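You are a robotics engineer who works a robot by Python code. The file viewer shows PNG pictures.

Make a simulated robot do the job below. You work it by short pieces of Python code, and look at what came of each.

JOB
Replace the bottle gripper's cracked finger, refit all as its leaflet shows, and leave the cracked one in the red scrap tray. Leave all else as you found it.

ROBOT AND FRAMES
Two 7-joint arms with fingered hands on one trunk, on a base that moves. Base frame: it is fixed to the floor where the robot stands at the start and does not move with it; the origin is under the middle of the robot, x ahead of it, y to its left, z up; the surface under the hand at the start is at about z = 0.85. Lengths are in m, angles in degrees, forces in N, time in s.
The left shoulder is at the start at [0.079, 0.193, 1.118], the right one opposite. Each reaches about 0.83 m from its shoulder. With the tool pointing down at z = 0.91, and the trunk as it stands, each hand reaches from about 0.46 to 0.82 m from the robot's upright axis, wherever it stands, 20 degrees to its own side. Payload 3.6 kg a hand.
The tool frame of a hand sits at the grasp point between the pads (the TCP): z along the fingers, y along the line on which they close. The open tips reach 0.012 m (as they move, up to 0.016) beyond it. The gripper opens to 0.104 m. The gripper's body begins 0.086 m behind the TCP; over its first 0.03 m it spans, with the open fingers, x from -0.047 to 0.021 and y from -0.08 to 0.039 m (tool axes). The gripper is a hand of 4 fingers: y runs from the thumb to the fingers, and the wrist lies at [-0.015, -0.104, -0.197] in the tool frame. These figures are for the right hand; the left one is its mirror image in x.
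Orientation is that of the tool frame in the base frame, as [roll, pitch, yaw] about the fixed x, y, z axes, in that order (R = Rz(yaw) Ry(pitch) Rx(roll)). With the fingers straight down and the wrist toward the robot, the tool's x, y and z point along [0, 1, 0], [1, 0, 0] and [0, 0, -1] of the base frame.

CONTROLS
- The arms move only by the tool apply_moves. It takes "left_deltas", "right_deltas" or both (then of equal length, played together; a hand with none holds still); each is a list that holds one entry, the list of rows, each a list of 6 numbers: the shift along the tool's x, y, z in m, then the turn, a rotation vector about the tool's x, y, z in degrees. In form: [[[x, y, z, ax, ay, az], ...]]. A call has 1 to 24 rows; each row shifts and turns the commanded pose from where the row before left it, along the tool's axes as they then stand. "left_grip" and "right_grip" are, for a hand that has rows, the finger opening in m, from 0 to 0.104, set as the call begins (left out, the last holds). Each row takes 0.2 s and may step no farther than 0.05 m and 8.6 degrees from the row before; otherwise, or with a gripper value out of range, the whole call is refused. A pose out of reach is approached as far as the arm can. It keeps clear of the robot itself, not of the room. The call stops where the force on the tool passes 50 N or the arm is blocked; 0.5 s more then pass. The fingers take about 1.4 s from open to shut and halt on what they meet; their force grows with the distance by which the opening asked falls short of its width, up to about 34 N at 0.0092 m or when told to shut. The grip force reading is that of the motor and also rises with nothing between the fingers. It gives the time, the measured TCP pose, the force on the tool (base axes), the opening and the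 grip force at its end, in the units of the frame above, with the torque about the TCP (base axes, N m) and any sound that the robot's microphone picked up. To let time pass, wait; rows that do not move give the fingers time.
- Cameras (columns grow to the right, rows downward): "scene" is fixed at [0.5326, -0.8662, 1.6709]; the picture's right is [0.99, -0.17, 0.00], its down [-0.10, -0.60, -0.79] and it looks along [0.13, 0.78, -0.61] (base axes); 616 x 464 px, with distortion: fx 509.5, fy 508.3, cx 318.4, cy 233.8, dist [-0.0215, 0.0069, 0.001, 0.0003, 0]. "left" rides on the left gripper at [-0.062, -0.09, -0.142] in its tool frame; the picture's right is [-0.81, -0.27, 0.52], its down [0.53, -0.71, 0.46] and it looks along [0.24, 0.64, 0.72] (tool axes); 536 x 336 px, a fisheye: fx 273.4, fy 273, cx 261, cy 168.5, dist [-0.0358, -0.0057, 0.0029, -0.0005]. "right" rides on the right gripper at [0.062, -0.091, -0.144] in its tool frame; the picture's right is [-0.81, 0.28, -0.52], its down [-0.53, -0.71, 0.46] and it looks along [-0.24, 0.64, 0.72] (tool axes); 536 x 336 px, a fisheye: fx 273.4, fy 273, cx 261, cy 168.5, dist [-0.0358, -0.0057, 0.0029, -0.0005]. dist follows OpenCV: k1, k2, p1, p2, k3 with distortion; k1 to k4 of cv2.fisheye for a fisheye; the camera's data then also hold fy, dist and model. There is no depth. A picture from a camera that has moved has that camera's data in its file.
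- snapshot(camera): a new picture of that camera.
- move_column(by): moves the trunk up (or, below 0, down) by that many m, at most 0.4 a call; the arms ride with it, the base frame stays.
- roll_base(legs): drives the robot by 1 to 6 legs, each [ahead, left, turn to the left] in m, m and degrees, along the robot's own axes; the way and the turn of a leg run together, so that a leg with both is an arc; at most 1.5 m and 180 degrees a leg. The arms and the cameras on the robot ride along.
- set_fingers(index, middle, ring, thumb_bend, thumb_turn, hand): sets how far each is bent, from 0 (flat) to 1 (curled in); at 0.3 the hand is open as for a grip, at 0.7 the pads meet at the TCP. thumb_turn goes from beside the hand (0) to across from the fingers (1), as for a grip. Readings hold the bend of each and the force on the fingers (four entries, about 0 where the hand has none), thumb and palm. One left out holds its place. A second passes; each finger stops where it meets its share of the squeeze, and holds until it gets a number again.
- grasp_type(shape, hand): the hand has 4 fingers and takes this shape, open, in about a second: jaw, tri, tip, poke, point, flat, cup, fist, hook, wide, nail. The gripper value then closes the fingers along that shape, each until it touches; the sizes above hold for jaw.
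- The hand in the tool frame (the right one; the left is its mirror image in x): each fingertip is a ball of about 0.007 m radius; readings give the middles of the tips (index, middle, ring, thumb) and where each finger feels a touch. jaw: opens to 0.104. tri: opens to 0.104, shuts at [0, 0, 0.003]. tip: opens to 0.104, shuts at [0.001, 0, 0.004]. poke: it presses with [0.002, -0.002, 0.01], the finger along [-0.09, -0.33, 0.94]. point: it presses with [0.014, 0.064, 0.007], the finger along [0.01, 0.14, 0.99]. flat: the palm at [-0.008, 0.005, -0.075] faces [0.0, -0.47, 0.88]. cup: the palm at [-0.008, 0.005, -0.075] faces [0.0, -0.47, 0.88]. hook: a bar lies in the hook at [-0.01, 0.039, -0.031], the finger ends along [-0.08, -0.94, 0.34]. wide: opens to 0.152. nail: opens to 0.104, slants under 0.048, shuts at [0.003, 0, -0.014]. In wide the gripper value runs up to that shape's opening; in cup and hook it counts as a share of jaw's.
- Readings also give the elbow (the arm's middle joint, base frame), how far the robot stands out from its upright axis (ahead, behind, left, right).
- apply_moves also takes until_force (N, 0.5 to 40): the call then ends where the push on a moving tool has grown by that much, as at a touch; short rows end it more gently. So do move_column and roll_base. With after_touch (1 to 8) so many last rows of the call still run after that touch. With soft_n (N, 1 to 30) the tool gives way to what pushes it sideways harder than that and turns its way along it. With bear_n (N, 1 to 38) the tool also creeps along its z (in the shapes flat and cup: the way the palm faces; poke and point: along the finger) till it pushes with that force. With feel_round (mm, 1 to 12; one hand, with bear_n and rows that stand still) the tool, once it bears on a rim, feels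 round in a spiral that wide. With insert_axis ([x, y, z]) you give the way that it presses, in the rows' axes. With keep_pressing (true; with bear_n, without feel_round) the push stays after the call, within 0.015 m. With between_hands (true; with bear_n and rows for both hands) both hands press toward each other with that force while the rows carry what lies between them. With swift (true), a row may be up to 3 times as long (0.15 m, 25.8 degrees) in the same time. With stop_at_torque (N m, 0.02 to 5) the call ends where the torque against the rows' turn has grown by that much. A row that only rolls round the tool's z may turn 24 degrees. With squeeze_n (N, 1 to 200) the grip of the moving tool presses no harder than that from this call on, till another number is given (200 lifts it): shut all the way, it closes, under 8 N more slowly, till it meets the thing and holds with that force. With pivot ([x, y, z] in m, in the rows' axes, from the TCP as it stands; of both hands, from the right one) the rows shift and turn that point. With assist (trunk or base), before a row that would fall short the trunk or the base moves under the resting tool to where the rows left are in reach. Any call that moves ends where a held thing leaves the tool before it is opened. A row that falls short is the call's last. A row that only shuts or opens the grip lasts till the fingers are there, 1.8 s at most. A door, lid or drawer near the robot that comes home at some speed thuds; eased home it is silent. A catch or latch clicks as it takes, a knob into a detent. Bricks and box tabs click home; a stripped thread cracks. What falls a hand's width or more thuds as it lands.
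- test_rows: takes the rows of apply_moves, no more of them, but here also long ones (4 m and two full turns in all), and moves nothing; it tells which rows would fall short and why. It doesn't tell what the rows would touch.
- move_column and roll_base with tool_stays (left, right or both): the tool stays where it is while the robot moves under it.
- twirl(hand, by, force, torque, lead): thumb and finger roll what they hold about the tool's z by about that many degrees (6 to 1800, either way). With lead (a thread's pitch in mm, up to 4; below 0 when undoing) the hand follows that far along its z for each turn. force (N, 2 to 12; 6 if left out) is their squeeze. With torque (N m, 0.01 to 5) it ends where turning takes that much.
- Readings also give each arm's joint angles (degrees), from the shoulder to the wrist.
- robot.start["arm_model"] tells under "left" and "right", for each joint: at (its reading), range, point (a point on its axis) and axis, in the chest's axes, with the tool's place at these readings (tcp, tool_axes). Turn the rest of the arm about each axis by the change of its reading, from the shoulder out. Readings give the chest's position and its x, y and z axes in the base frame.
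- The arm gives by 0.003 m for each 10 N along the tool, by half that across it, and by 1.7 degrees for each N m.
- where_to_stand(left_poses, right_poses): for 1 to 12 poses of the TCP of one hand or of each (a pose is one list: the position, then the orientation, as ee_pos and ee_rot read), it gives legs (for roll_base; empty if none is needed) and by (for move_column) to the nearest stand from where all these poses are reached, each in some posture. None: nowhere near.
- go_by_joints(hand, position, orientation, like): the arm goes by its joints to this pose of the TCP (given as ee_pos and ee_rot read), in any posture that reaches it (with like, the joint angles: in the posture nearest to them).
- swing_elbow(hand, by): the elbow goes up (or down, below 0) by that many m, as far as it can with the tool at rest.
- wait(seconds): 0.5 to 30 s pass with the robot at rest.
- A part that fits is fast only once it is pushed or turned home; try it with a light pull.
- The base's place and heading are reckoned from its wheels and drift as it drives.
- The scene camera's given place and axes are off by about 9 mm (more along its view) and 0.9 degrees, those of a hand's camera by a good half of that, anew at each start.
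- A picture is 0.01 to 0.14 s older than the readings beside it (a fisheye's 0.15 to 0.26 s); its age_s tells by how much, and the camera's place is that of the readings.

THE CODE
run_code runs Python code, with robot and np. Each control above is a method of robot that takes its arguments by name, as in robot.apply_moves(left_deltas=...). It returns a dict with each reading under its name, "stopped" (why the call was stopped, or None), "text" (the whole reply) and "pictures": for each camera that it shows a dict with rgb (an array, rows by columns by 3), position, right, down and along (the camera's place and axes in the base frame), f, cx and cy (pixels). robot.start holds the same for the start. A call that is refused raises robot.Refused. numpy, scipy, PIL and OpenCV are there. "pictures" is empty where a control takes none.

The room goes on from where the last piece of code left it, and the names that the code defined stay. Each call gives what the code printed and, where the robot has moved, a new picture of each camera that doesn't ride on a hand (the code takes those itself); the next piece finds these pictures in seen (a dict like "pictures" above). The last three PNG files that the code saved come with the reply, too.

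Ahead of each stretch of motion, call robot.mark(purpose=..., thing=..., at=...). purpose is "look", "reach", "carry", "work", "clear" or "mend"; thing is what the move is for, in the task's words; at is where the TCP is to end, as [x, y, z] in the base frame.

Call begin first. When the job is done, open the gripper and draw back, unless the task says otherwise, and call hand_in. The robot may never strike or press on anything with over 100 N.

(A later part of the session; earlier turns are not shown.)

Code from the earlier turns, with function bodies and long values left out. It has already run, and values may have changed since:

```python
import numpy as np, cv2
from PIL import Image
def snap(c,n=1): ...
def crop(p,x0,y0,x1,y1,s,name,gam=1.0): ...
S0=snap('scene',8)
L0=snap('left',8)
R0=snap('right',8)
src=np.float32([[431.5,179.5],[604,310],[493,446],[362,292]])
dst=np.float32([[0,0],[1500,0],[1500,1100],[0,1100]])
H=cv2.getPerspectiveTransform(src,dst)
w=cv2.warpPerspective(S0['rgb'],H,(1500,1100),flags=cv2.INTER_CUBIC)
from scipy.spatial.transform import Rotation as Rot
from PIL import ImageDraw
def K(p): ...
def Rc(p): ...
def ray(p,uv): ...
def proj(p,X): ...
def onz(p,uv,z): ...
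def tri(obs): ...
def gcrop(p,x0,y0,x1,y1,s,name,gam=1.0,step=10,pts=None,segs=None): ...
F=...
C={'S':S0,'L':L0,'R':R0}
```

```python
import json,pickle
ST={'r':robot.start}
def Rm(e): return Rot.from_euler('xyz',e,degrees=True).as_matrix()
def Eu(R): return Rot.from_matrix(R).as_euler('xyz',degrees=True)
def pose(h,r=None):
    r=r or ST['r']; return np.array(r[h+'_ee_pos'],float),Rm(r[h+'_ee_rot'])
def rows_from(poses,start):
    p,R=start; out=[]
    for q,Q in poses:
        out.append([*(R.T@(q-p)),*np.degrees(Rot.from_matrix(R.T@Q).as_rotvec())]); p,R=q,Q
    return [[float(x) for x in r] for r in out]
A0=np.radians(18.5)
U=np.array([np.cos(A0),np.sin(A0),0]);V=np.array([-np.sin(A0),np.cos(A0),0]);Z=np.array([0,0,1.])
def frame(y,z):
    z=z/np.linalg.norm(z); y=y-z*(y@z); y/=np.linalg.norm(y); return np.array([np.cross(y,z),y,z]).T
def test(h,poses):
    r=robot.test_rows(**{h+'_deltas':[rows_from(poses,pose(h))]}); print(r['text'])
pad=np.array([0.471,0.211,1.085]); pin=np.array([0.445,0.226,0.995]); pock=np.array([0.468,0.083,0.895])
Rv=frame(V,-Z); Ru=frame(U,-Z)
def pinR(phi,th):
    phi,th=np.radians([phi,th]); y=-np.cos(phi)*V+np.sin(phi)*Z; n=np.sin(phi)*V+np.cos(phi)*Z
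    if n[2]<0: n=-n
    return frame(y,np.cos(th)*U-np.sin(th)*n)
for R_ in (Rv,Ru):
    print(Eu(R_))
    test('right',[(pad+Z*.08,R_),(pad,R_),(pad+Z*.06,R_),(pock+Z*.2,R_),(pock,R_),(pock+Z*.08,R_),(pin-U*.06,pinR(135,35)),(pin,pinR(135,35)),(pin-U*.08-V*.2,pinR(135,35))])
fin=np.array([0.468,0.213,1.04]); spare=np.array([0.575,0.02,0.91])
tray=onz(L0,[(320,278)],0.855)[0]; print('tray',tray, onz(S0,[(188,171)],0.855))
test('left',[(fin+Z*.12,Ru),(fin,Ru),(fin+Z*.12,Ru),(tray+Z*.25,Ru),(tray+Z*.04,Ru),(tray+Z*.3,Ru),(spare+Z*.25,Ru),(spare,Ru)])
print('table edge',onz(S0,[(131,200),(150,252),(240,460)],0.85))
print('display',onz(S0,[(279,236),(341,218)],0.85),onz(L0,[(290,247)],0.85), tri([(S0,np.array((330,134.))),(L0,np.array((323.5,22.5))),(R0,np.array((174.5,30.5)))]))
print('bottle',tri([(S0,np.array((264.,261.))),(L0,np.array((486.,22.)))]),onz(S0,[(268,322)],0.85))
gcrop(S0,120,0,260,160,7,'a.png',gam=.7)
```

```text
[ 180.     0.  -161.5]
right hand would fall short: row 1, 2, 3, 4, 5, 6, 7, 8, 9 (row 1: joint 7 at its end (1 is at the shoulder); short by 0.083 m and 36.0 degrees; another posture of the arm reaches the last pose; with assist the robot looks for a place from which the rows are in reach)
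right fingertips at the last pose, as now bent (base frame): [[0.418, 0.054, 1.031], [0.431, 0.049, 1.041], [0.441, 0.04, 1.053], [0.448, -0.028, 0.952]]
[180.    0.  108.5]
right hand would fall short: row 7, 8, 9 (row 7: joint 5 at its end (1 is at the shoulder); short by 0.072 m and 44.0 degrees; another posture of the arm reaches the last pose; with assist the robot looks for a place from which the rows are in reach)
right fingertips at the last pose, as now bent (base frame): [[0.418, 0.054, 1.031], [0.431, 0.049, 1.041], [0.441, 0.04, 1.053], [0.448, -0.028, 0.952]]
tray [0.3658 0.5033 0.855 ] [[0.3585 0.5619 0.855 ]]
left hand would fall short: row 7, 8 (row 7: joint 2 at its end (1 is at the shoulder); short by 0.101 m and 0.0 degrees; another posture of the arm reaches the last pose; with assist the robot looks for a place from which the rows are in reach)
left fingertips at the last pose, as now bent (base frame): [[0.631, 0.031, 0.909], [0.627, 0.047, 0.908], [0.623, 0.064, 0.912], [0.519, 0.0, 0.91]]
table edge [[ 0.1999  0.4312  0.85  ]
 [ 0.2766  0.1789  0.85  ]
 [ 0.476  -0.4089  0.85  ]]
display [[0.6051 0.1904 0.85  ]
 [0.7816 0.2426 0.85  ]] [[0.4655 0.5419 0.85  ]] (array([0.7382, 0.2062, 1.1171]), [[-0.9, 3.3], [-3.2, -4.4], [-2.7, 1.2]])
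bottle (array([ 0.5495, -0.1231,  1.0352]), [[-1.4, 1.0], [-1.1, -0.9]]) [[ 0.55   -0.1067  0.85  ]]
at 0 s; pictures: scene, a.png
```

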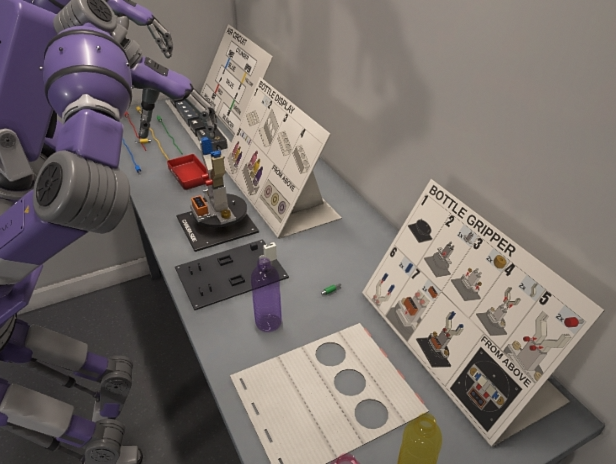

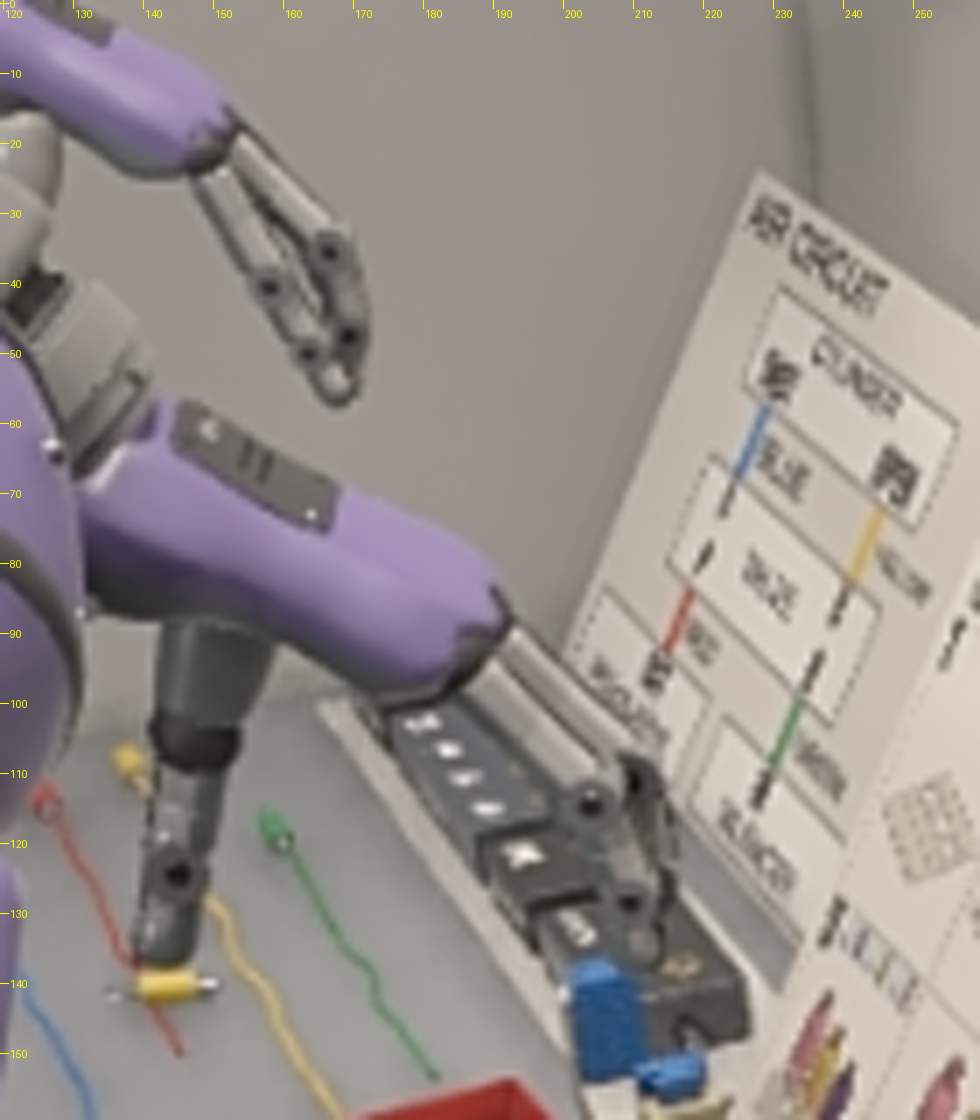

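```python
AM=robot.start['arm_model']
def chest(r=None):
    r=r or ST['r']; return np.array(r['chest position'],float),np.array(r['chest axes'],float).T
def _rot(a,t):
    Kx=np.array([[0,-a[2],a[1]],[a[2],0,-a[0]],[-a[1],a[0],0]]); return np.eye(3)+np.sin(t)*Kx+(1-np.cos(t))*Kx@Kx
MM={h:dict(at=np.array(AM[h]['at']),rng=np.array(AM[h]['range']),pt=np.array(AM[h]['point']),ax=np.array(AM[h]['axis'])/np.linalg.norm(AM[h]['axis'],axis=1,keepdims=True),tcp=np.array(AM[h]['tcp']),R=np.array(AM[h]['tool_axes']).T) for h in AM}
def fk(h,q,ch):
    m=MM[h]; R=ch[1].copy(); t=ch[0].copy(); pts=[];axs=[]
    for i in range(7):
        pts.append(R@m['pt'][i]+t); axs.append(R@m['ax'][i])
        Q=_rot(m['ax'][i],np.radians(q[i]-m['at'][i])); t=t+R@(m['pt'][i]-Q@m['pt'][i]); R=R@Q
    return R@m['tcp']+t,R@m['R'],np.array(pts),np.array(axs)
def ik(h,p,R,q0,ch,it=60,cen=0.0):
    m=MM[h]; q=np.array(q0,float); lo,hi=m['rng'][:,0]+2,m['rng'][:,1]-2; mid=(lo+hi)/2; hw=(hi-lo)/2
    for k in range(it):
        P_,R_,pts,axs=fk(h,q,ch)
        e=np.r_[p-P_,0.3*Rot.from_matrix(R@R_.T).as_rotvec()]
        J=np.r_[np.cross(axs,P_-pts).T,0.3*axs.T]
        if np.linalg.norm(e)<2e-4 and (cen==0 or k>it-15): break
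        Ji=J.T@np.linalg.inv(J@J.T+1e-4*np.eye(6)); dq=Ji@e
        if cen and k<it-15:
            g=-((q-mid)/hw)**5; dq+=cen*(np.eye(7)-Ji@J)@g
        s=np.abs(dq).max(); dq*=min(1,0.3/(s+1e-9))
        q=np.clip(q+np.degrees(dq),lo,hi)
    return q,np.linalg.norm(e),pts
def margin(h,q): return np.min(np.r_[q-MM[h]['rng'][:,0],MM[h]['rng'][:,1]-q])
ch0=chest()
for h in ('left','right'):
    P_,R_,pts,axs=fk(h,ST['r'][h+'_joint angles'],ch0); print(P_,Eu(R_),pts)
def sols(h,p,R,ch,n=25):
    rs=np.random.RandomState(0); out=[]
    for i in range(n):
        q,e,pts=ik(h,p,R,rs.uniform(MM[h]['rng'][:,0],MM[h]['rng'][:,1]),ch,it=80,cen=.3)
        if e<1e-3 and not any(np.abs(q-o[0]).max()<25 for o in out): out.append((q,pts))
    return sorted(out,key=lambda o:-margin(h,o[0]))
for nm,h,p,R_ in [('padv','right',pad,Rv),('padu','right',pad,Ru),('pockv','right',pock,Rv),('pocku','right',pock,Ru),('pin','right',pin,pinR(135,35)),('finu','left',fin,Ru),('spareu','left',spare,Ru)]:
    print(nm)
    for q,pts in sols(h,p,R_,ch0)[:4]: print('  ',q.round(0),round(margin(h,q)),'elbow',pts[3].round(2),'wrist',pts[5].round(2))
```

```text
[0.3152 0.4167 1.2554] [179.9827  -0.0186  89.9751] [[0.0788 0.1245 1.1167]
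 [0.0788 0.1925 1.1167]
 [0.051  0.2752 1.1505]
 [0.0063 0.4664 1.2506]
 [0.0682 0.4723 1.3247]
 [0.2107 0.4317 1.4527]
 [0.2437 0.4317 1.4087]]
[ 0.4196 -0.0165  1.254 ] [-179.9199    0.0495   89.9538] [[ 0.0788 -0.1247  1.1167]
 [ 0.0788 -0.1927  1.1167]
 [ 0.1506 -0.2256  1.1669]
 [ 0.3185 -0.2779  1.2998]
 [ 0.3326 -0.2038  1.3603]
 [ 0.3155 -0.0313  1.4514]
 [ 0.3485 -0.0314  1.4075]]
padv
   [140.  -8. -85.  53. -51.  76. 135.] 15 elbow [ 0.37 -0.12  1.21] wrist [0.52 0.12 1.28]
   [130. -10. -66.  53. 108. -85. -40.] 13 elbow [ 0.38 -0.11  1.17] wrist [0.52 0.12 1.28]
   [ 165.  -18. -139.   53. -162.  -67.  -75.] 2 elbow [ 0.3  -0.08  1.3 ] wrist [0.52 0.12 1.28]
padu
   [ 146.   -8.  -84.   81. -102.   84. -107.] 15 elbow [ 0.36 -0.12  1.24] wrist [0.38 0.16 1.28]
   [142.  -8. -80.  81.  73. -88.  72.] 15 elbow [ 0.36 -0.12  1.23] wrist [0.38 0.16 1.28]
pockv
   [120.  19. -91.  88. -66.  61. 132.] 40 elbow [ 0.38 -0.27  1.1 ] wrist [ 0.52 -0.01  1.09]
   [104.  17. -70.  88.  97. -76. -43.] 39 elbow [ 0.37 -0.26  1.04] wrist [ 0.52 -0.01  1.09]
pocku
   [ 127.   16. -100.  115. -126.   76.  -92.] 29 elbow [ 0.39 -0.25  1.14] wrist [0.37 0.04 1.09]
   [114.  16. -87. 115.  47. -87.  79.] 28 elbow [ 0.38 -0.25  1.08] wrist [0.37 0.04 1.09]
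pin
   [ 65.   8. -56. 117.  25. -29. -24.] 27 elbow [ 0.27 -0.21  0.87] wrist [0.35 0.02 1.01]
   [ 76.  14. -66. 117.   8. -25.   3.] 27 elbow [ 0.3  -0.24  0.9 ] wrist [0.35 0.02 1.01]
   [ 96.  19. -86. 117. -24. -29.  52.] 27 elbow [ 0.36 -0.27  0.99] wrist [0.35 0.02 1.01]
   [ 117.   17. -106.  117.  141.   40.  -96.] 23 elbow [ 0.38 -0.25  1.08] wrist [0.35 0.02 1.01]
finu
   [  1. 127.  48. 129. -97.  74. -92.] 15 elbow [0.2  0.43 1.28] wrist [0.36 0.19 1.24]
   [ 138.   61.  -83.  129. -107.   99.  -97.] 15 elbow [0.25 0.45 1.17] wrist [0.36 0.19 1.24]
   [ 136.   61.  -81.  129.   72. -100.   83.] 15 elbow [0.25 0.45 1.17] wrist [0.36 0.19 1.24]
   [ -2. 126.  51. 129.  82. -76.  88.] 15 elbow [0.2  0.43 1.27] wrist [0.36 0.19 1.24]
spareu
   [ 131.   20. -104.   98. -119.   84.  -79.] 31 elbow [0.38 0.27 1.16] wrist [0.47 0.   1.11]
   [  70.  -17.  -20.   98.  153.  110. -152.] 5 elbow [0.29 0.09 0.9 ] wrist [0.47 0.   1.11]
at 0 s; pictures: none, as the robot has not moved
```

```python
a=robot.snapshot(camera='right')['pictures']['right']['rgb'].astype(float); b=robot.snapshot(camera='right')['pictures']['right']['rgb'].astype(float)
print('noise',(a-b).std())
from scipy.ndimage import gaussian_filter
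def sharp(p,sig=1.0,it=25):
    x=(p['f32']/255.)**2.2+1e-4; e=x.copy(); G=lambda a:cv2.GaussianBlur(a,(0,0),sig)
    for i in range(it): e=e*G(x/(G(e)+1e-6))
    q=dict(p); q['f32']=(255*np.clip(e,0,1)**(1/2.2)).astype(np.float32); return q
Rs=sharp(R0,1.0); Ls=sharp(L0,1.1)
def side(ims,name):
    W=sum(i.width for i in ims);Hh=max(i.height for i in ims); o=Image.new('RGB',(W,Hh)); x=0
    for i in ims: o.paste(i,(x,0)); x+=i.width
    o.save(name)
side([gcrop(Rs,5,100,90,185,10,None,gam=.8),gcrop(Rs,145,175,205,225,10,None)],'a.png')
side([gcrop(Ls,360,85,430,175,10,None,gam=.7),gcrop(Ls,420,60,470,135,10,None,gam=.7)],'b.png')
src=np.float32([[431.5,179.5],[604,310],[493,446],[362,292]])
w=cv2.warpPerspective(S0['rgb'],np.diag([2.5,2.5,1])@H,(3750,2750),flags=cv2.INTER_LANCZOS4)
side([Image.fromarray(w[1650:2700,2600:3600]),Image.fromarray(w[1500:2700,50:750])],'c.png')
```

```text
noise 1.686463379186716
at 0 s; pictures: a.png, b.png, c.png
```

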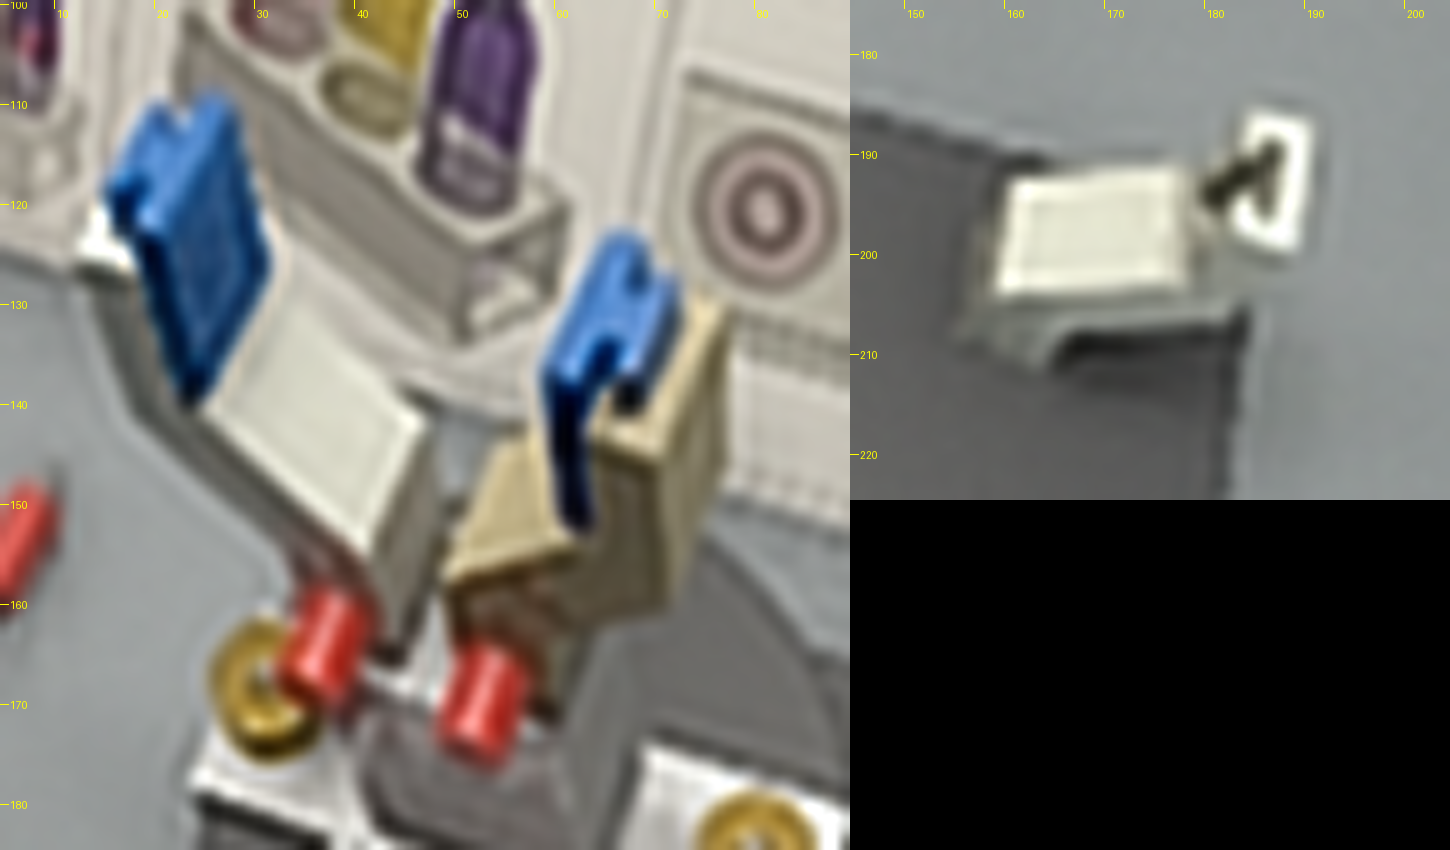

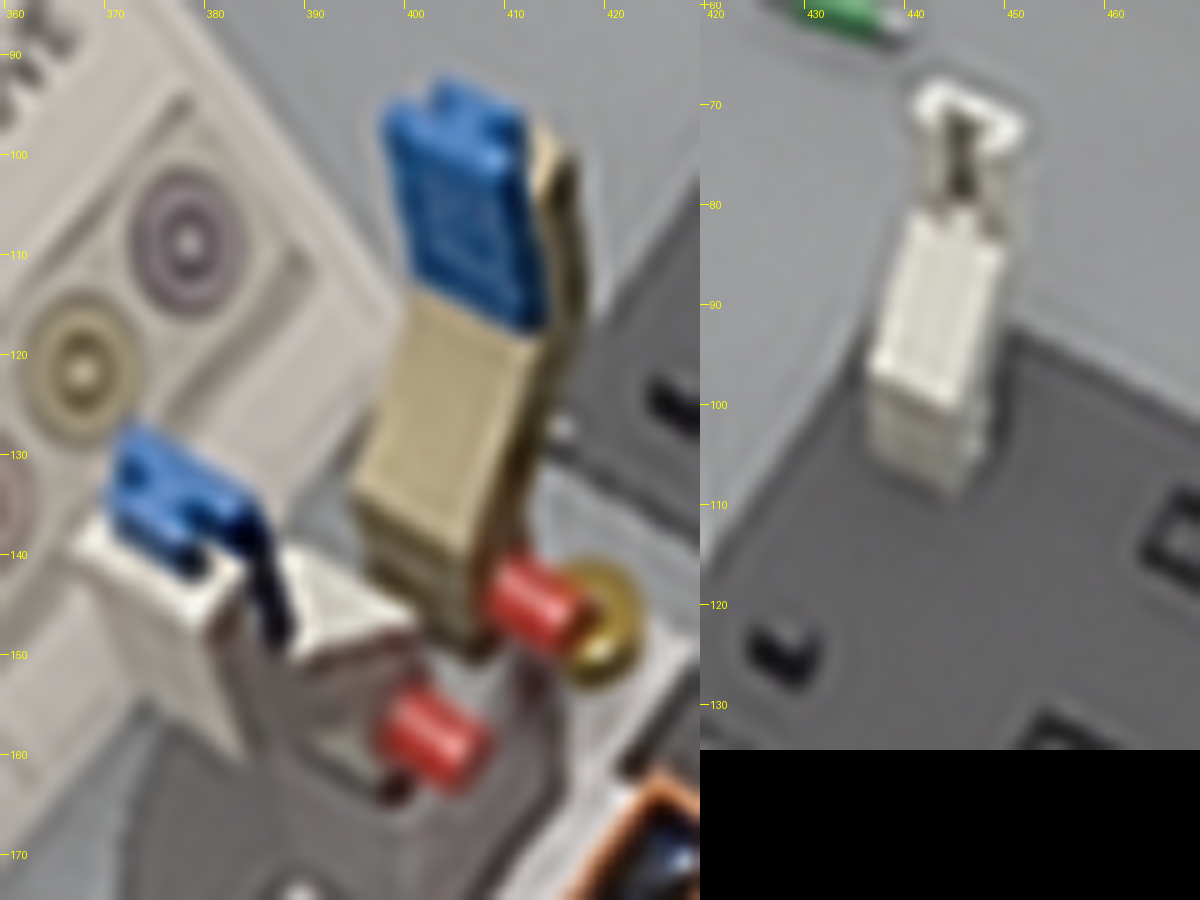

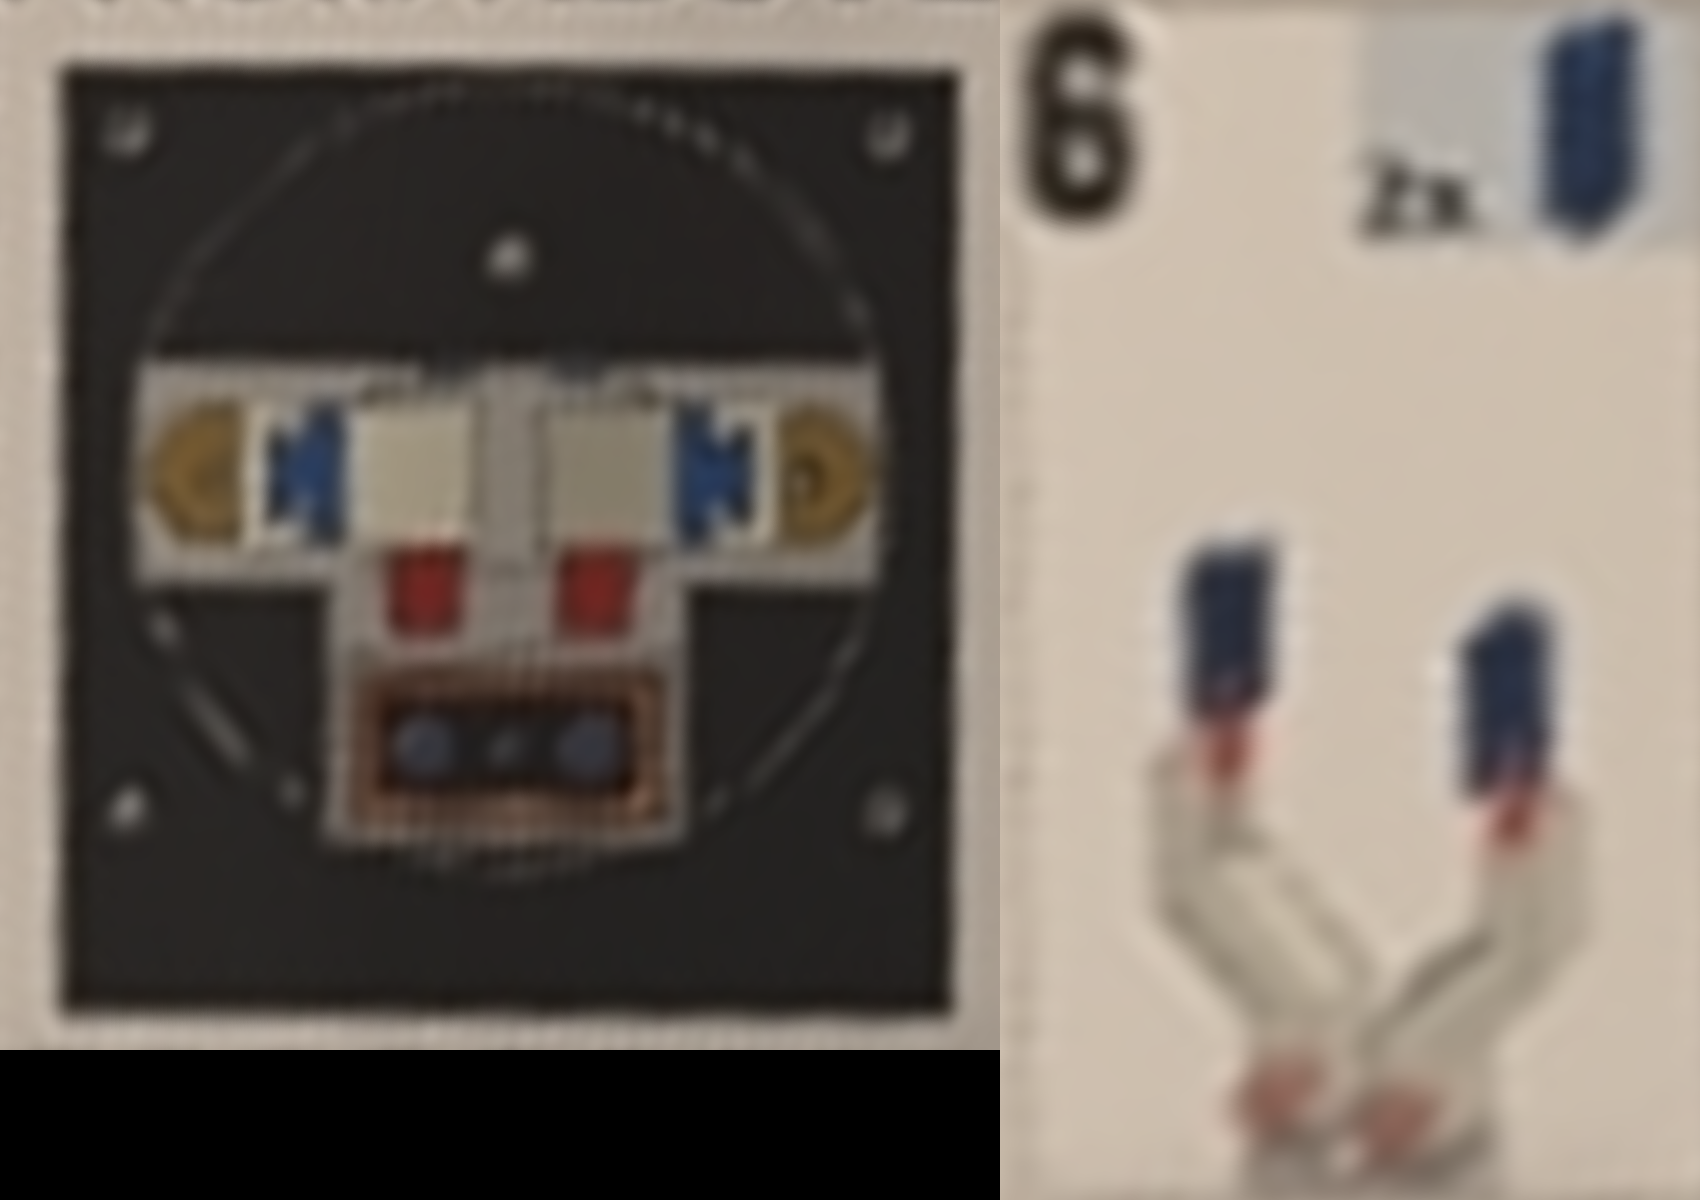

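```python
Rp=pinR(135,35)
Rvl=frame(-V,-Z)
def camat(h,p,R):
    c=C0[h]; q=dict(c['p']); q['position']=p+R@c['t']; M=R@c['R']; q['right'],q['down'],q['along']=M.T; return q
C0={}
for h,pp in (('left',L0),('right',R0)):
    p_,R_=pose(h,robot.start); C0[h]=dict(t=R_.T@(pp['position']-p_),R=R_.T@Rc(pp),p={k:v for k,v in pp.items() if k not in('rgb','f32')}); print(h,C0[h]['t'],C0[h]['R'].T)
W=pin-0.10*U-0.24*V+0.10*Z
print('W',W,proj(camat('right',W,Rp),[pin,pad,pock,spare]))
for nm,h,p,R_ in [('W','right',W,Rp),('prepin','right',pin-.05*U,Rp),('pad+','left',pad+.05*Z,Ru),('pad','left',pad,Ru),('pock','left',pock,Ru),('finv','left',pad-.02*Z,Rvl),('finv+','left',pad+.06*Z,Rvl),('tray','left',tray+.06*Z,Rvl),('sparev','left',spare,Rvl),('sparev+','left',spare+.2*Z,Rvl)]:
    print(nm)
    for q,pts in sols(h,p,R_,ch0)[:4]: print('  ',q.round(0),round(margin(h,q)),'elbow',pts[3].round(2),'wrist',pts[5].round(2))
```

```text
left [-0.0627 -0.0909 -0.1425] [[-0.8111 -0.2752  0.5162]
 [ 0.5329 -0.7115  0.458 ]
 [ 0.2412  0.6465  0.7237]]
right [ 0.0621 -0.0912 -0.1433] [[-0.8096  0.2749 -0.5186]
 [-0.5339 -0.7119  0.4562]
 [-0.2438  0.6462  0.7232]]
W [ 0.4263 -0.0333  1.095 ] [[126.4338 161.0081]
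 [187.9529 156.6822]
 [ 66.7316 258.0248]
 [129.0066 345.076 ]]
W
   [ 97.  74. -65. 141. -13.   2.  64.] 3 elbow [ 0.19 -0.48  1.08] wrist [ 0.33 -0.24  1.11]
   [-14. 113.  39. 141.  88.  24. -31.] 3 elbow [ 0.19 -0.47  1.2 ] wrist [ 0.33 -0.24  1.11]
   [108.  75. -76. 141.  57.   3.  -5.] 3 elbow [ 0.19 -0.49  1.1 ] wrist [ 0.33 -0.24  1.11]
   [ 54.  36.  -6. 141.  86. -47. -47.] 3 elbow [ 0.2  -0.37  0.89] wrist [ 0.33 -0.24  1.11]
prepin
   [ 64.  13. -62. 127.  12. -33. -10.] 17 elbow [ 0.26 -0.24  0.86] wrist [0.3  0.01 1.01]
   [ 92.  21. -87. 127. -22. -36.  45.] 17 elbow [ 0.34 -0.28  0.97] wrist [0.3  0.01 1.01]
   [ 116.   18. -108.  127.  144.   48. -103.] 17 elbow [ 0.38 -0.26  1.08] wrist [0.3  0.01 1.01]
   [  38.   -9.  -40.  127. -143.   49.  119.] 14 elbow [ 0.14 -0.13  0.82] wrist [0.3  0.01 1.01]
pad+
   [  6. 130.  56. 118.  96. -82.  77.] 17 elbow [0.19 0.42 1.31] wrist [0.37 0.19 1.33]
   [   8.  130.   54.  118.  -83.   80. -104.] 17 elbow [0.18 0.41 1.31] wrist [0.37 0.19 1.33]
   [ 149.   55.  -79.  118.  -97.  106. -104.] 9 elbow [0.25 0.43 1.22] wrist [0.37 0.19 1.33]
   [ 148.   55.  -78.  118.   83. -106.   76.] 9 elbow [0.26 0.43 1.21] wrist [0.37 0.19 1.33]
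pad
   [  2. 127.  53. 124.  89. -79.  83.] 20 elbow [0.2  0.43 1.29] wrist [0.37 0.19 1.28]
   [  4. 128.  51. 124. -90.  77. -97.] 19 elbow [0.19 0.42 1.3 ] wrist [0.37 0.19 1.28]
   [ 144.   58.  -81.  124. -102.  102. -100.] 13 elbow [0.25 0.44 1.19] wrist [0.37 0.19 1.28]
   [ 142.   58.  -79.  124.   78. -103.   80.] 12 elbow [0.25 0.44 1.19] wrist [0.37 0.19 1.28]
pock
   [ 133.   34. -107.  129. -123.   91.  -65.] 15 elbow [0.35 0.35 1.16] wrist [0.36 0.06 1.09]
finv
   [-21. 115.  70. 103. 129. -69. -36.] 32 elbow [0.21 0.46 1.2 ] wrist [0.45 0.31 1.26]
   [116.  62. -56. 103. 112. -87. -26.] 28 elbow [0.25 0.46 1.12] wrist [0.45 0.31 1.26]
   [131.  65. -75. 103. -62.  80. 151.] 21 elbow [0.23 0.46 1.15] wrist [0.45 0.31 1.26]
   [  7. 128.  29. 103. -28.  56. 126.] 19 elbow [0.19 0.43 1.29] wrist [0.45 0.31 1.26]
finv+
   [-18. 120.  78.  94. 133. -80. -33.] 27 elbow [0.22 0.45 1.23] wrist [0.45 0.31 1.34]
   [130.  57. -58.  94. 116. -95. -23.] 20 elbow [0.27 0.44 1.16] wrist [0.45 0.31 1.34]
   [142.  60. -75.  94. -57.  89. 153.] 19 elbow [0.25 0.45 1.19] wrist [0.45 0.31 1.34]
   [  9. 131.  36.  94. -25.  68. 129.] 16 elbow [0.18 0.42 1.31] wrist [0.45 0.31 1.34]
tray
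   [ 32. 111. -30.  81. -23.  72.  74.] 36 elbow [0.1  0.49 1.22] wrist [0.35 0.61 1.11]
   [ 84.  97. -59.  81. -48.  83.  90.] 32 elbow [0.08 0.51 1.14] wrist [0.35 0.61 1.11]
   [-13.  82.  51.  81. -60.  92.  96.] 23 elbow [0.08 0.5  1.09] wrist [0.35 0.61 1.11]
   [ -3.  81.  44.  81. 118. -94. -83.] 21 elbow [0.08 0.5  1.08] wrist [0.35 0.61 1.11]
sparev
   [ 99.  26. -56.  85.  80. -76. -23.] 39 elbow [0.35 0.31 1.02] wrist [0.56 0.12 1.11]
   [120.  32. -90.  85. -77.  55. 157.] 15 elbow [0.36 0.33 1.11] wrist [0.56 0.12 1.11]
sparev+
   [128.  24. -62.  73.  99. -86. -19.] 29 elbow [0.37 0.29 1.16] wrist [0.56 0.12 1.31]
   [142.  27. -87.  73. -62.  73. 156.] 16 elbow [0.35 0.31 1.22] wrist [0.56 0.12 1.31]
at 0 s; pictures: none, as the robot has not moved
```

```python
def chs(dx,dy,hd,dz=0):
    Q=Rot.from_euler('z',hd,degrees=True).as_matrix(); return Q@ch0[0]+[dx,dy,dz],Q@ch0[1]
tasks=[('W','right',W,Rp,[60,30,-50,120,20,-30,-20]),('prepin','right',pin-.05*U,Rp,[64,13,-62,127,12,-33,-10]),('pin','right',pin,Rp,[64,13,-62,127,12,-33,-10]),
('pad+','left',pad+.05*Z,Ru,[148,55,-78,118,83,-106,76]),('pock','left',pock,Ru,[120,34,-95,129,50,-95,85]),('finv+','left',pad+.06*Z,Rvl,[130,57,-58,94,116,-95,-23]),('tray','left',tray+.06*Z,Rvl,[80,60,-40,81,100,-90,-60]),('sparev','left',spare,Rvl,[99,26,-56,85,80,-76,-23])]
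for st in [(0,0,0,0),(-.08,0,0,0),(-.12,0,0,0),(-.12,0,0,.06),(-.12,0,10,.06),(-.12,-.04,18,.06),(-.1,0,0,.1)]:
    print(st)
    for nm,h,p,R_,q0 in tasks:
        q,e,pts=ik(h,p,R_,q0,chs(*st),it=80,cen=.3); print('  ',nm,q.round(0),round(margin(h,q)),round(e,3),'elbow',pts[3].round(2))
```

```text
(0, 0, 0, 0)
   W [106.  74. -75. 141.  52.   3.  -0.] 3 0.0 elbow [ 0.19 -0.49  1.09]
   prepin [ 67.  14. -64. 127.   8. -32.  -4.] 17 0.0 elbow [ 0.27 -0.24  0.87]
   pin [ 73.  13. -64. 117.  13. -26.  -4.] 27 0.0 elbow [ 0.29 -0.24  0.89]
   pad+ [ 148.   55.  -78.  118.   83. -106.   76.] 9 0.0 elbow [0.26 0.43 1.21]
   pock [125.  36. -99. 129.  54. -97. 112.] 15 0.0 elbow [0.35 0.35 1.13]
   finv+ [130.  57. -58.  94. 117. -95. -23.] 20 0.0 elbow [0.27 0.44 1.16]
   tray [ 91.  97. -64.  81. 131. -84. -90.] 31 0.0 elbow [0.08 0.51 1.13]
   sparev [104.  29. -65.  85.  87. -70. -22.] 45 0.0 elbow [0.35 0.32 1.04]
(-0.08, 0, 0, 0)
   W [113.  65. -82. 123.  17.  10.  36.] 21 0.0 elbow [ 0.15 -0.46  1.1 ]
   prepin [ 77.  16. -63. 113.  21. -21.  -8.] 31 0.0 elbow [ 0.23 -0.25  0.91]
   pin [ 84.  13. -65. 101.  27. -14. -10.] 36 0.0 elbow [ 0.25 -0.24  0.94]
   pad+ [ 144.   48.  -80.  101.   75. -101.   67.] 14 0.0 elbow [0.21 0.4  1.21]
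   pock [121.  33. -93. 111.  51. -91.  97.] 24 0.0 elbow [0.28 0.34 1.11]
   finv+ [133.  45. -63.  72. 112. -97. -35.] 18 0.0 elbow [0.23 0.4  1.18]
   tray [ 89.  78. -47.  63. 117. -94. -86.] 21 0.0 elbow [0.08 0.49 1.09]
   sparev [108.  16. -61.  54.  88. -73. -41.] 39 0.0 elbow [0.3  0.25 1.06]
(-0.12, 0, 0, 0)
   W [113.  60. -81. 114.   8.  14.  44.] 30 0.0 elbow [ 0.14 -0.45  1.1 ]
   prepin [ 82.  16. -64. 105.  28. -15. -10.] 39 0.0 elbow [ 0.2  -0.25  0.93]
   pin [ 91.  13. -70.  91.  35.  -6. -12.] 36 0.0 elbow [ 0.23 -0.24  0.97]
   pad+ [142.  43. -80.  91.  72. -98.  62.] 17 0.0 elbow [0.19 0.38 1.21]
   pock [118.  31. -90. 101.  50. -88.  90.] 27 0.0 elbow [0.24 0.33 1.1 ]
   finv+ [135.  38. -64.  57. 109. -98. -43.] 17 0.0 elbow [0.21 0.36 1.19]
   tray [102.  69. -58.  50. 113. -97. -89.] 18 0.0 elbow [0.09 0.48 1.09]
   sparev [115.   1. -52.  20.  84. -75. -59.] 18 0.0 elbow [0.27 0.17 1.1 ]
(-0.12, 0, 0, 0.06)
   W [103.  59. -80. 112.  16.  17.  28.] 32 0.0 elbow [ 0.13 -0.45  1.12]
   prepin [ 77.  16. -67.  99.  25.  -7. -12.] 39 0.0 elbow [ 0.19 -0.25  0.97]
   pin [ 86.  12. -73.  86.  29.   1. -10.] 35 0.0 elbow [ 0.22 -0.23  1.  ]
   pad+ [136.  46. -81.  98.  68. -94.  66.] 21 0.0 elbow [0.19 0.4  1.24]
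   pock [108.  30. -88.  99.  41. -87.  90.] 28 0.0 elbow [0.24 0.32 1.11]
   finv+ [126.  43. -63.  66. 108. -92. -42.] 23 0.0 elbow [0.2  0.38 1.21]
   tray [ 90.  66. -49.  48. 110. -93. -93.] 22 0.0 elbow [0.09 0.47 1.12]
   sparev [111.  -3. -49.  11.  81. -70. -67.] 9 0.002 elbow [0.27 0.16 1.14]
(-0.12, 0, 10, 0.06)
   W [ 91.  75. -69. 119.  23.  17.  21.] 25 0.0 elbow [ 0.14 -0.45  1.13]
   prepin [ 69.  26. -57. 108.  20. -10. -10.] 36 0.0 elbow [ 0.2  -0.26  0.95]
   pin [ 78.  24. -62.  96.  26.  -4. -11.] 47 0.0 elbow [ 0.23 -0.24  0.98]
   pad+ [135.  31. -81.  89.  68. -91.  64.] 24 0.0 elbow [0.17 0.39 1.25]
   pock [108.  15. -87.  89.  40. -84.  84.] 31 0.0 elbow [0.21 0.31 1.11]
   finv+ [128.  25. -63.  52. 106. -93. -48.] 22 0.0 elbow [0.19 0.36 1.22]
   tray [103.  49. -57.  36. 105. -95. -96.] 20 0.0 elbow [0.1  0.46 1.12]
   sparev [108.  -9. -58.  21.  84. -69. -61.] 14 0.041 elbow [0.23 0.15 1.15]
(-0.12, -0.04, 18, 0.06)
   W [ 71.  81. -49. 125.  42.  12.   2.] 19 0.0 elbow [ 0.17 -0.47  1.13]
   prepin [ 63.  26. -49. 110.  13. -14.  -8.] 34 0.0 elbow [ 0.21 -0.26  0.94]
   pin [ 72.  25. -53.  98.  19.  -8.  -9.] 46 0.0 elbow [ 0.24 -0.24  0.96]
   pad+ [133.  23. -79.  80.  67. -87.  55.] 28 0.0 elbow [0.14 0.35 1.24]
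   pock [107.  10. -85.  83.  39. -80.  76.] 33 0.0 elbow [0.18 0.28 1.1 ]
   finv+ [132.   7. -59.  24. 100. -99. -65.] 16 0.0 elbow [0.18 0.27 1.25]
   tray [ 108.   34.  -45.   21.   85. -101. -104.] 14 0.031 elbow [0.13 0.38 1.16]
   sparev [107. -14. -59.  21.  84. -70. -64.] 9 0.067 elbow [0.2  0.13 1.15]
(-0.1, 0, 0, 0.1)
   W [ 95.  61. -78. 115.  21.  17.  17.] 29 0.0 elbow [ 0.14 -0.45  1.14]
   prepin [ 71.  16. -68.  99.  19.  -4. -13.] 39 0.0 elbow [ 0.18 -0.25  0.99]
   pin [ 79.  12. -72.  86.  23.   3. -10.] 35 0.0 elbow [ 0.21 -0.23  1.01]
   pad+ [132.  50. -82. 107.  65. -93.  71.] 22 0.0 elbow [0.2  0.41 1.26]
   pock [101.  31. -86. 102.  34. -87.  92.] 28 0.0 elbow [0.24 0.33 1.12]
   finv+ [120.  48. -62.  77. 107. -87. -39.] 28 0.0 elbow [0.21 0.41 1.22]
   tray [ 76.  67. -39.  52. 109. -90. -95.] 25 0.0 elbow [0.09 0.47 1.14]
   sparev [102.   6. -55.  33.  83. -67. -57.] 29 0.0 elbow [0.28 0.2  1.13]
at 0 s; pictures: none, as the robot has not moved
```

```python
VIEWS={'S0':dict(p=S0,cam='scene'),'L0':dict(p=L0,cam='left',r=robot.start),'R0':dict(p=R0,cam='right',r=robot.start)}
def upd(r,show=('left','right'),keys=('ee_pos','ee_rot','contact_force','moment','grip_width','gripper_force','finger forces','fingertips','joint angles','elbow')):
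    ST['r']=r
    print('t',r.get('time'),'stopped:',r['stopped'],'| base',r.get('robot x, y, heading'),'chest',r.get('chest position'))
    for h in show: print(' ',h,{k:r.get(h+'_'+k) for k in keys})
    known=('left_','right_','time','trunk travel','robot x','stands out','chest')
    for l in r['text'].split('\n'):
        if l and not l.startswith(known): print('  >',l)
    return r
def view(name,cam,n=8):
    p=snap(cam,n); VIEWS[name]=dict(p=p,cam=cam,r={k:v for k,v in ST['r'].items() if k!='pictures'}); return p
robot.mark(purpose='reach',thing="blue pad of the cracked finger",at=[0.471,0.211,1.16])
upd(robot.roll_base(legs=[[-0.08,0,0]]))
upd(robot.grasp_type(shape='tip',hand='left'),['left'])
upd(robot.grasp_type(shape='tip',hand='right'),['right'])
L1=view('L1','left');R1=view('R1','right');S1=view('S1','scene')
for h,p in (('left',L1),('right',R1)):
    P_,R_=pose(h); tips=np.array(ST['r'][h+'_fingertips'])@R_.T+P_
    gcrop(p,0,0,536,336,2.6,h+'.png',gam=.7,step=20,pts=proj(p,tips))
gcrop(S1,80,0,220,160,7,'a.png',gam=.7)
```

```text
t 1.4 stopped: None | base [-0.0809, -0.0015, 0.1] chest [-0.0187, 0.0, 1.1284]
  left {'ee_pos': [0.235, 0.4171, 1.2572], 'ee_rot': [180.0, -0.1, 90.1], 'contact_force': [-0.2, -0.5, -0.6], 'moment': [0.01, -0.01, -0.02], 'grip_width': 0.1036, 'gripper_force': 0.1, 'finger forces': [0.0, 0.1, 0.0, 0.0, 0.0, 0.0], 'fingertips': [[-0.0063, 0.0581, 0.0029], [0.0107, 0.0589, 0.0038], [0.0281, 0.0602, 0.0], [-0.0003, -0.0588, 0.0018]], 'joint angles': [71.0, 117.9, 7.9, 99.4, 119.3, -94.9, 12.0], 'elbow': [-0.0727, 0.4692, 1.2505]}
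  right {'ee_pos': [0.3389, -0.0164, 1.2549], 'ee_rot': [180.0, 0.0, 90.0], 'contact_force': [0.2, -0.2, -0.4], 'moment': [-0.01, -0.03, 0.02], 'grip_width': 0.1037, 'gripper_force': 0.1, 'finger forces': [0.1, 0.0, 0.0, 0.0, 0.0, 0.1], 'fingertips': [[0.0061, 0.0588, 0.0029], [-0.0108, 0.0593, 0.003], [-0.0278, 0.0591, -0.0008], [-0.0003, -0.0591, 0.002]], 'joint angles': [156.6, 20.6, -64.2, 97.3, -88.6, 115.2, -103.4], 'elbow': [0.2376, -0.2789, 1.3016]}
t 2.3 stopped: None | base [-0.0812, -0.0015, 0.1] chest [-0.0179, 0.0003, 1.1267]
  left {'ee_pos': [0.2363, 0.417, 1.2558], 'ee_rot': [-179.9, -0.1, 90.1], 'contact_force': [-0.8, 0.3, -0.4], 'moment': [0.0, -0.02, -0.03], 'grip_width': 0.1033, 'gripper_force': 0.1, 'finger forces': [0.1, 0.0, 0.0, 0.1, 0.0, 0.1], 'fingertips': [[-0.0007, 0.0576, 0.0027], [0.009, -0.0034, -0.0455], [0.0245, -0.0081, -0.051], [-0.0003, -0.0588, 0.0018]], 'joint angles': [71.0, 117.9, 7.9, 99.4, 119.3, -94.8, 12.0], 'elbow': [-0.0727, 0.4692, 1.2505]}
t 3.2 stopped: None | base [-0.0812, -0.0015, 0.1] chest [-0.0178, 0.0003, 1.1267]
  right {'ee_pos': [0.3404, -0.0162, 1.2544], 'ee_rot': [-179.9, 0.0, 89.9], 'contact_force': [0.0, -0.7, 1.1], 'moment': [0.0, 0.04, 0.0], 'grip_width': 0.1029, 'gripper_force': 0.0, 'finger forces': [0.0, 0.0, 0.0, 0.0, 0.0, 0.0], 'fingertips': [[0.0011, 0.0575, 0.0033], [-0.0091, -0.0023, -0.0454], [-0.0251, -0.0079, -0.0511], [-0.0003, -0.0591, 0.002]], 'joint angles': [156.6, 20.6, -64.2, 97.3, -88.6, 115.2, -103.4], 'elbow': [0.2376, -0.2789, 1.3016]}
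at 3 s; pictures: scene, left.png, right.png, a.png
```

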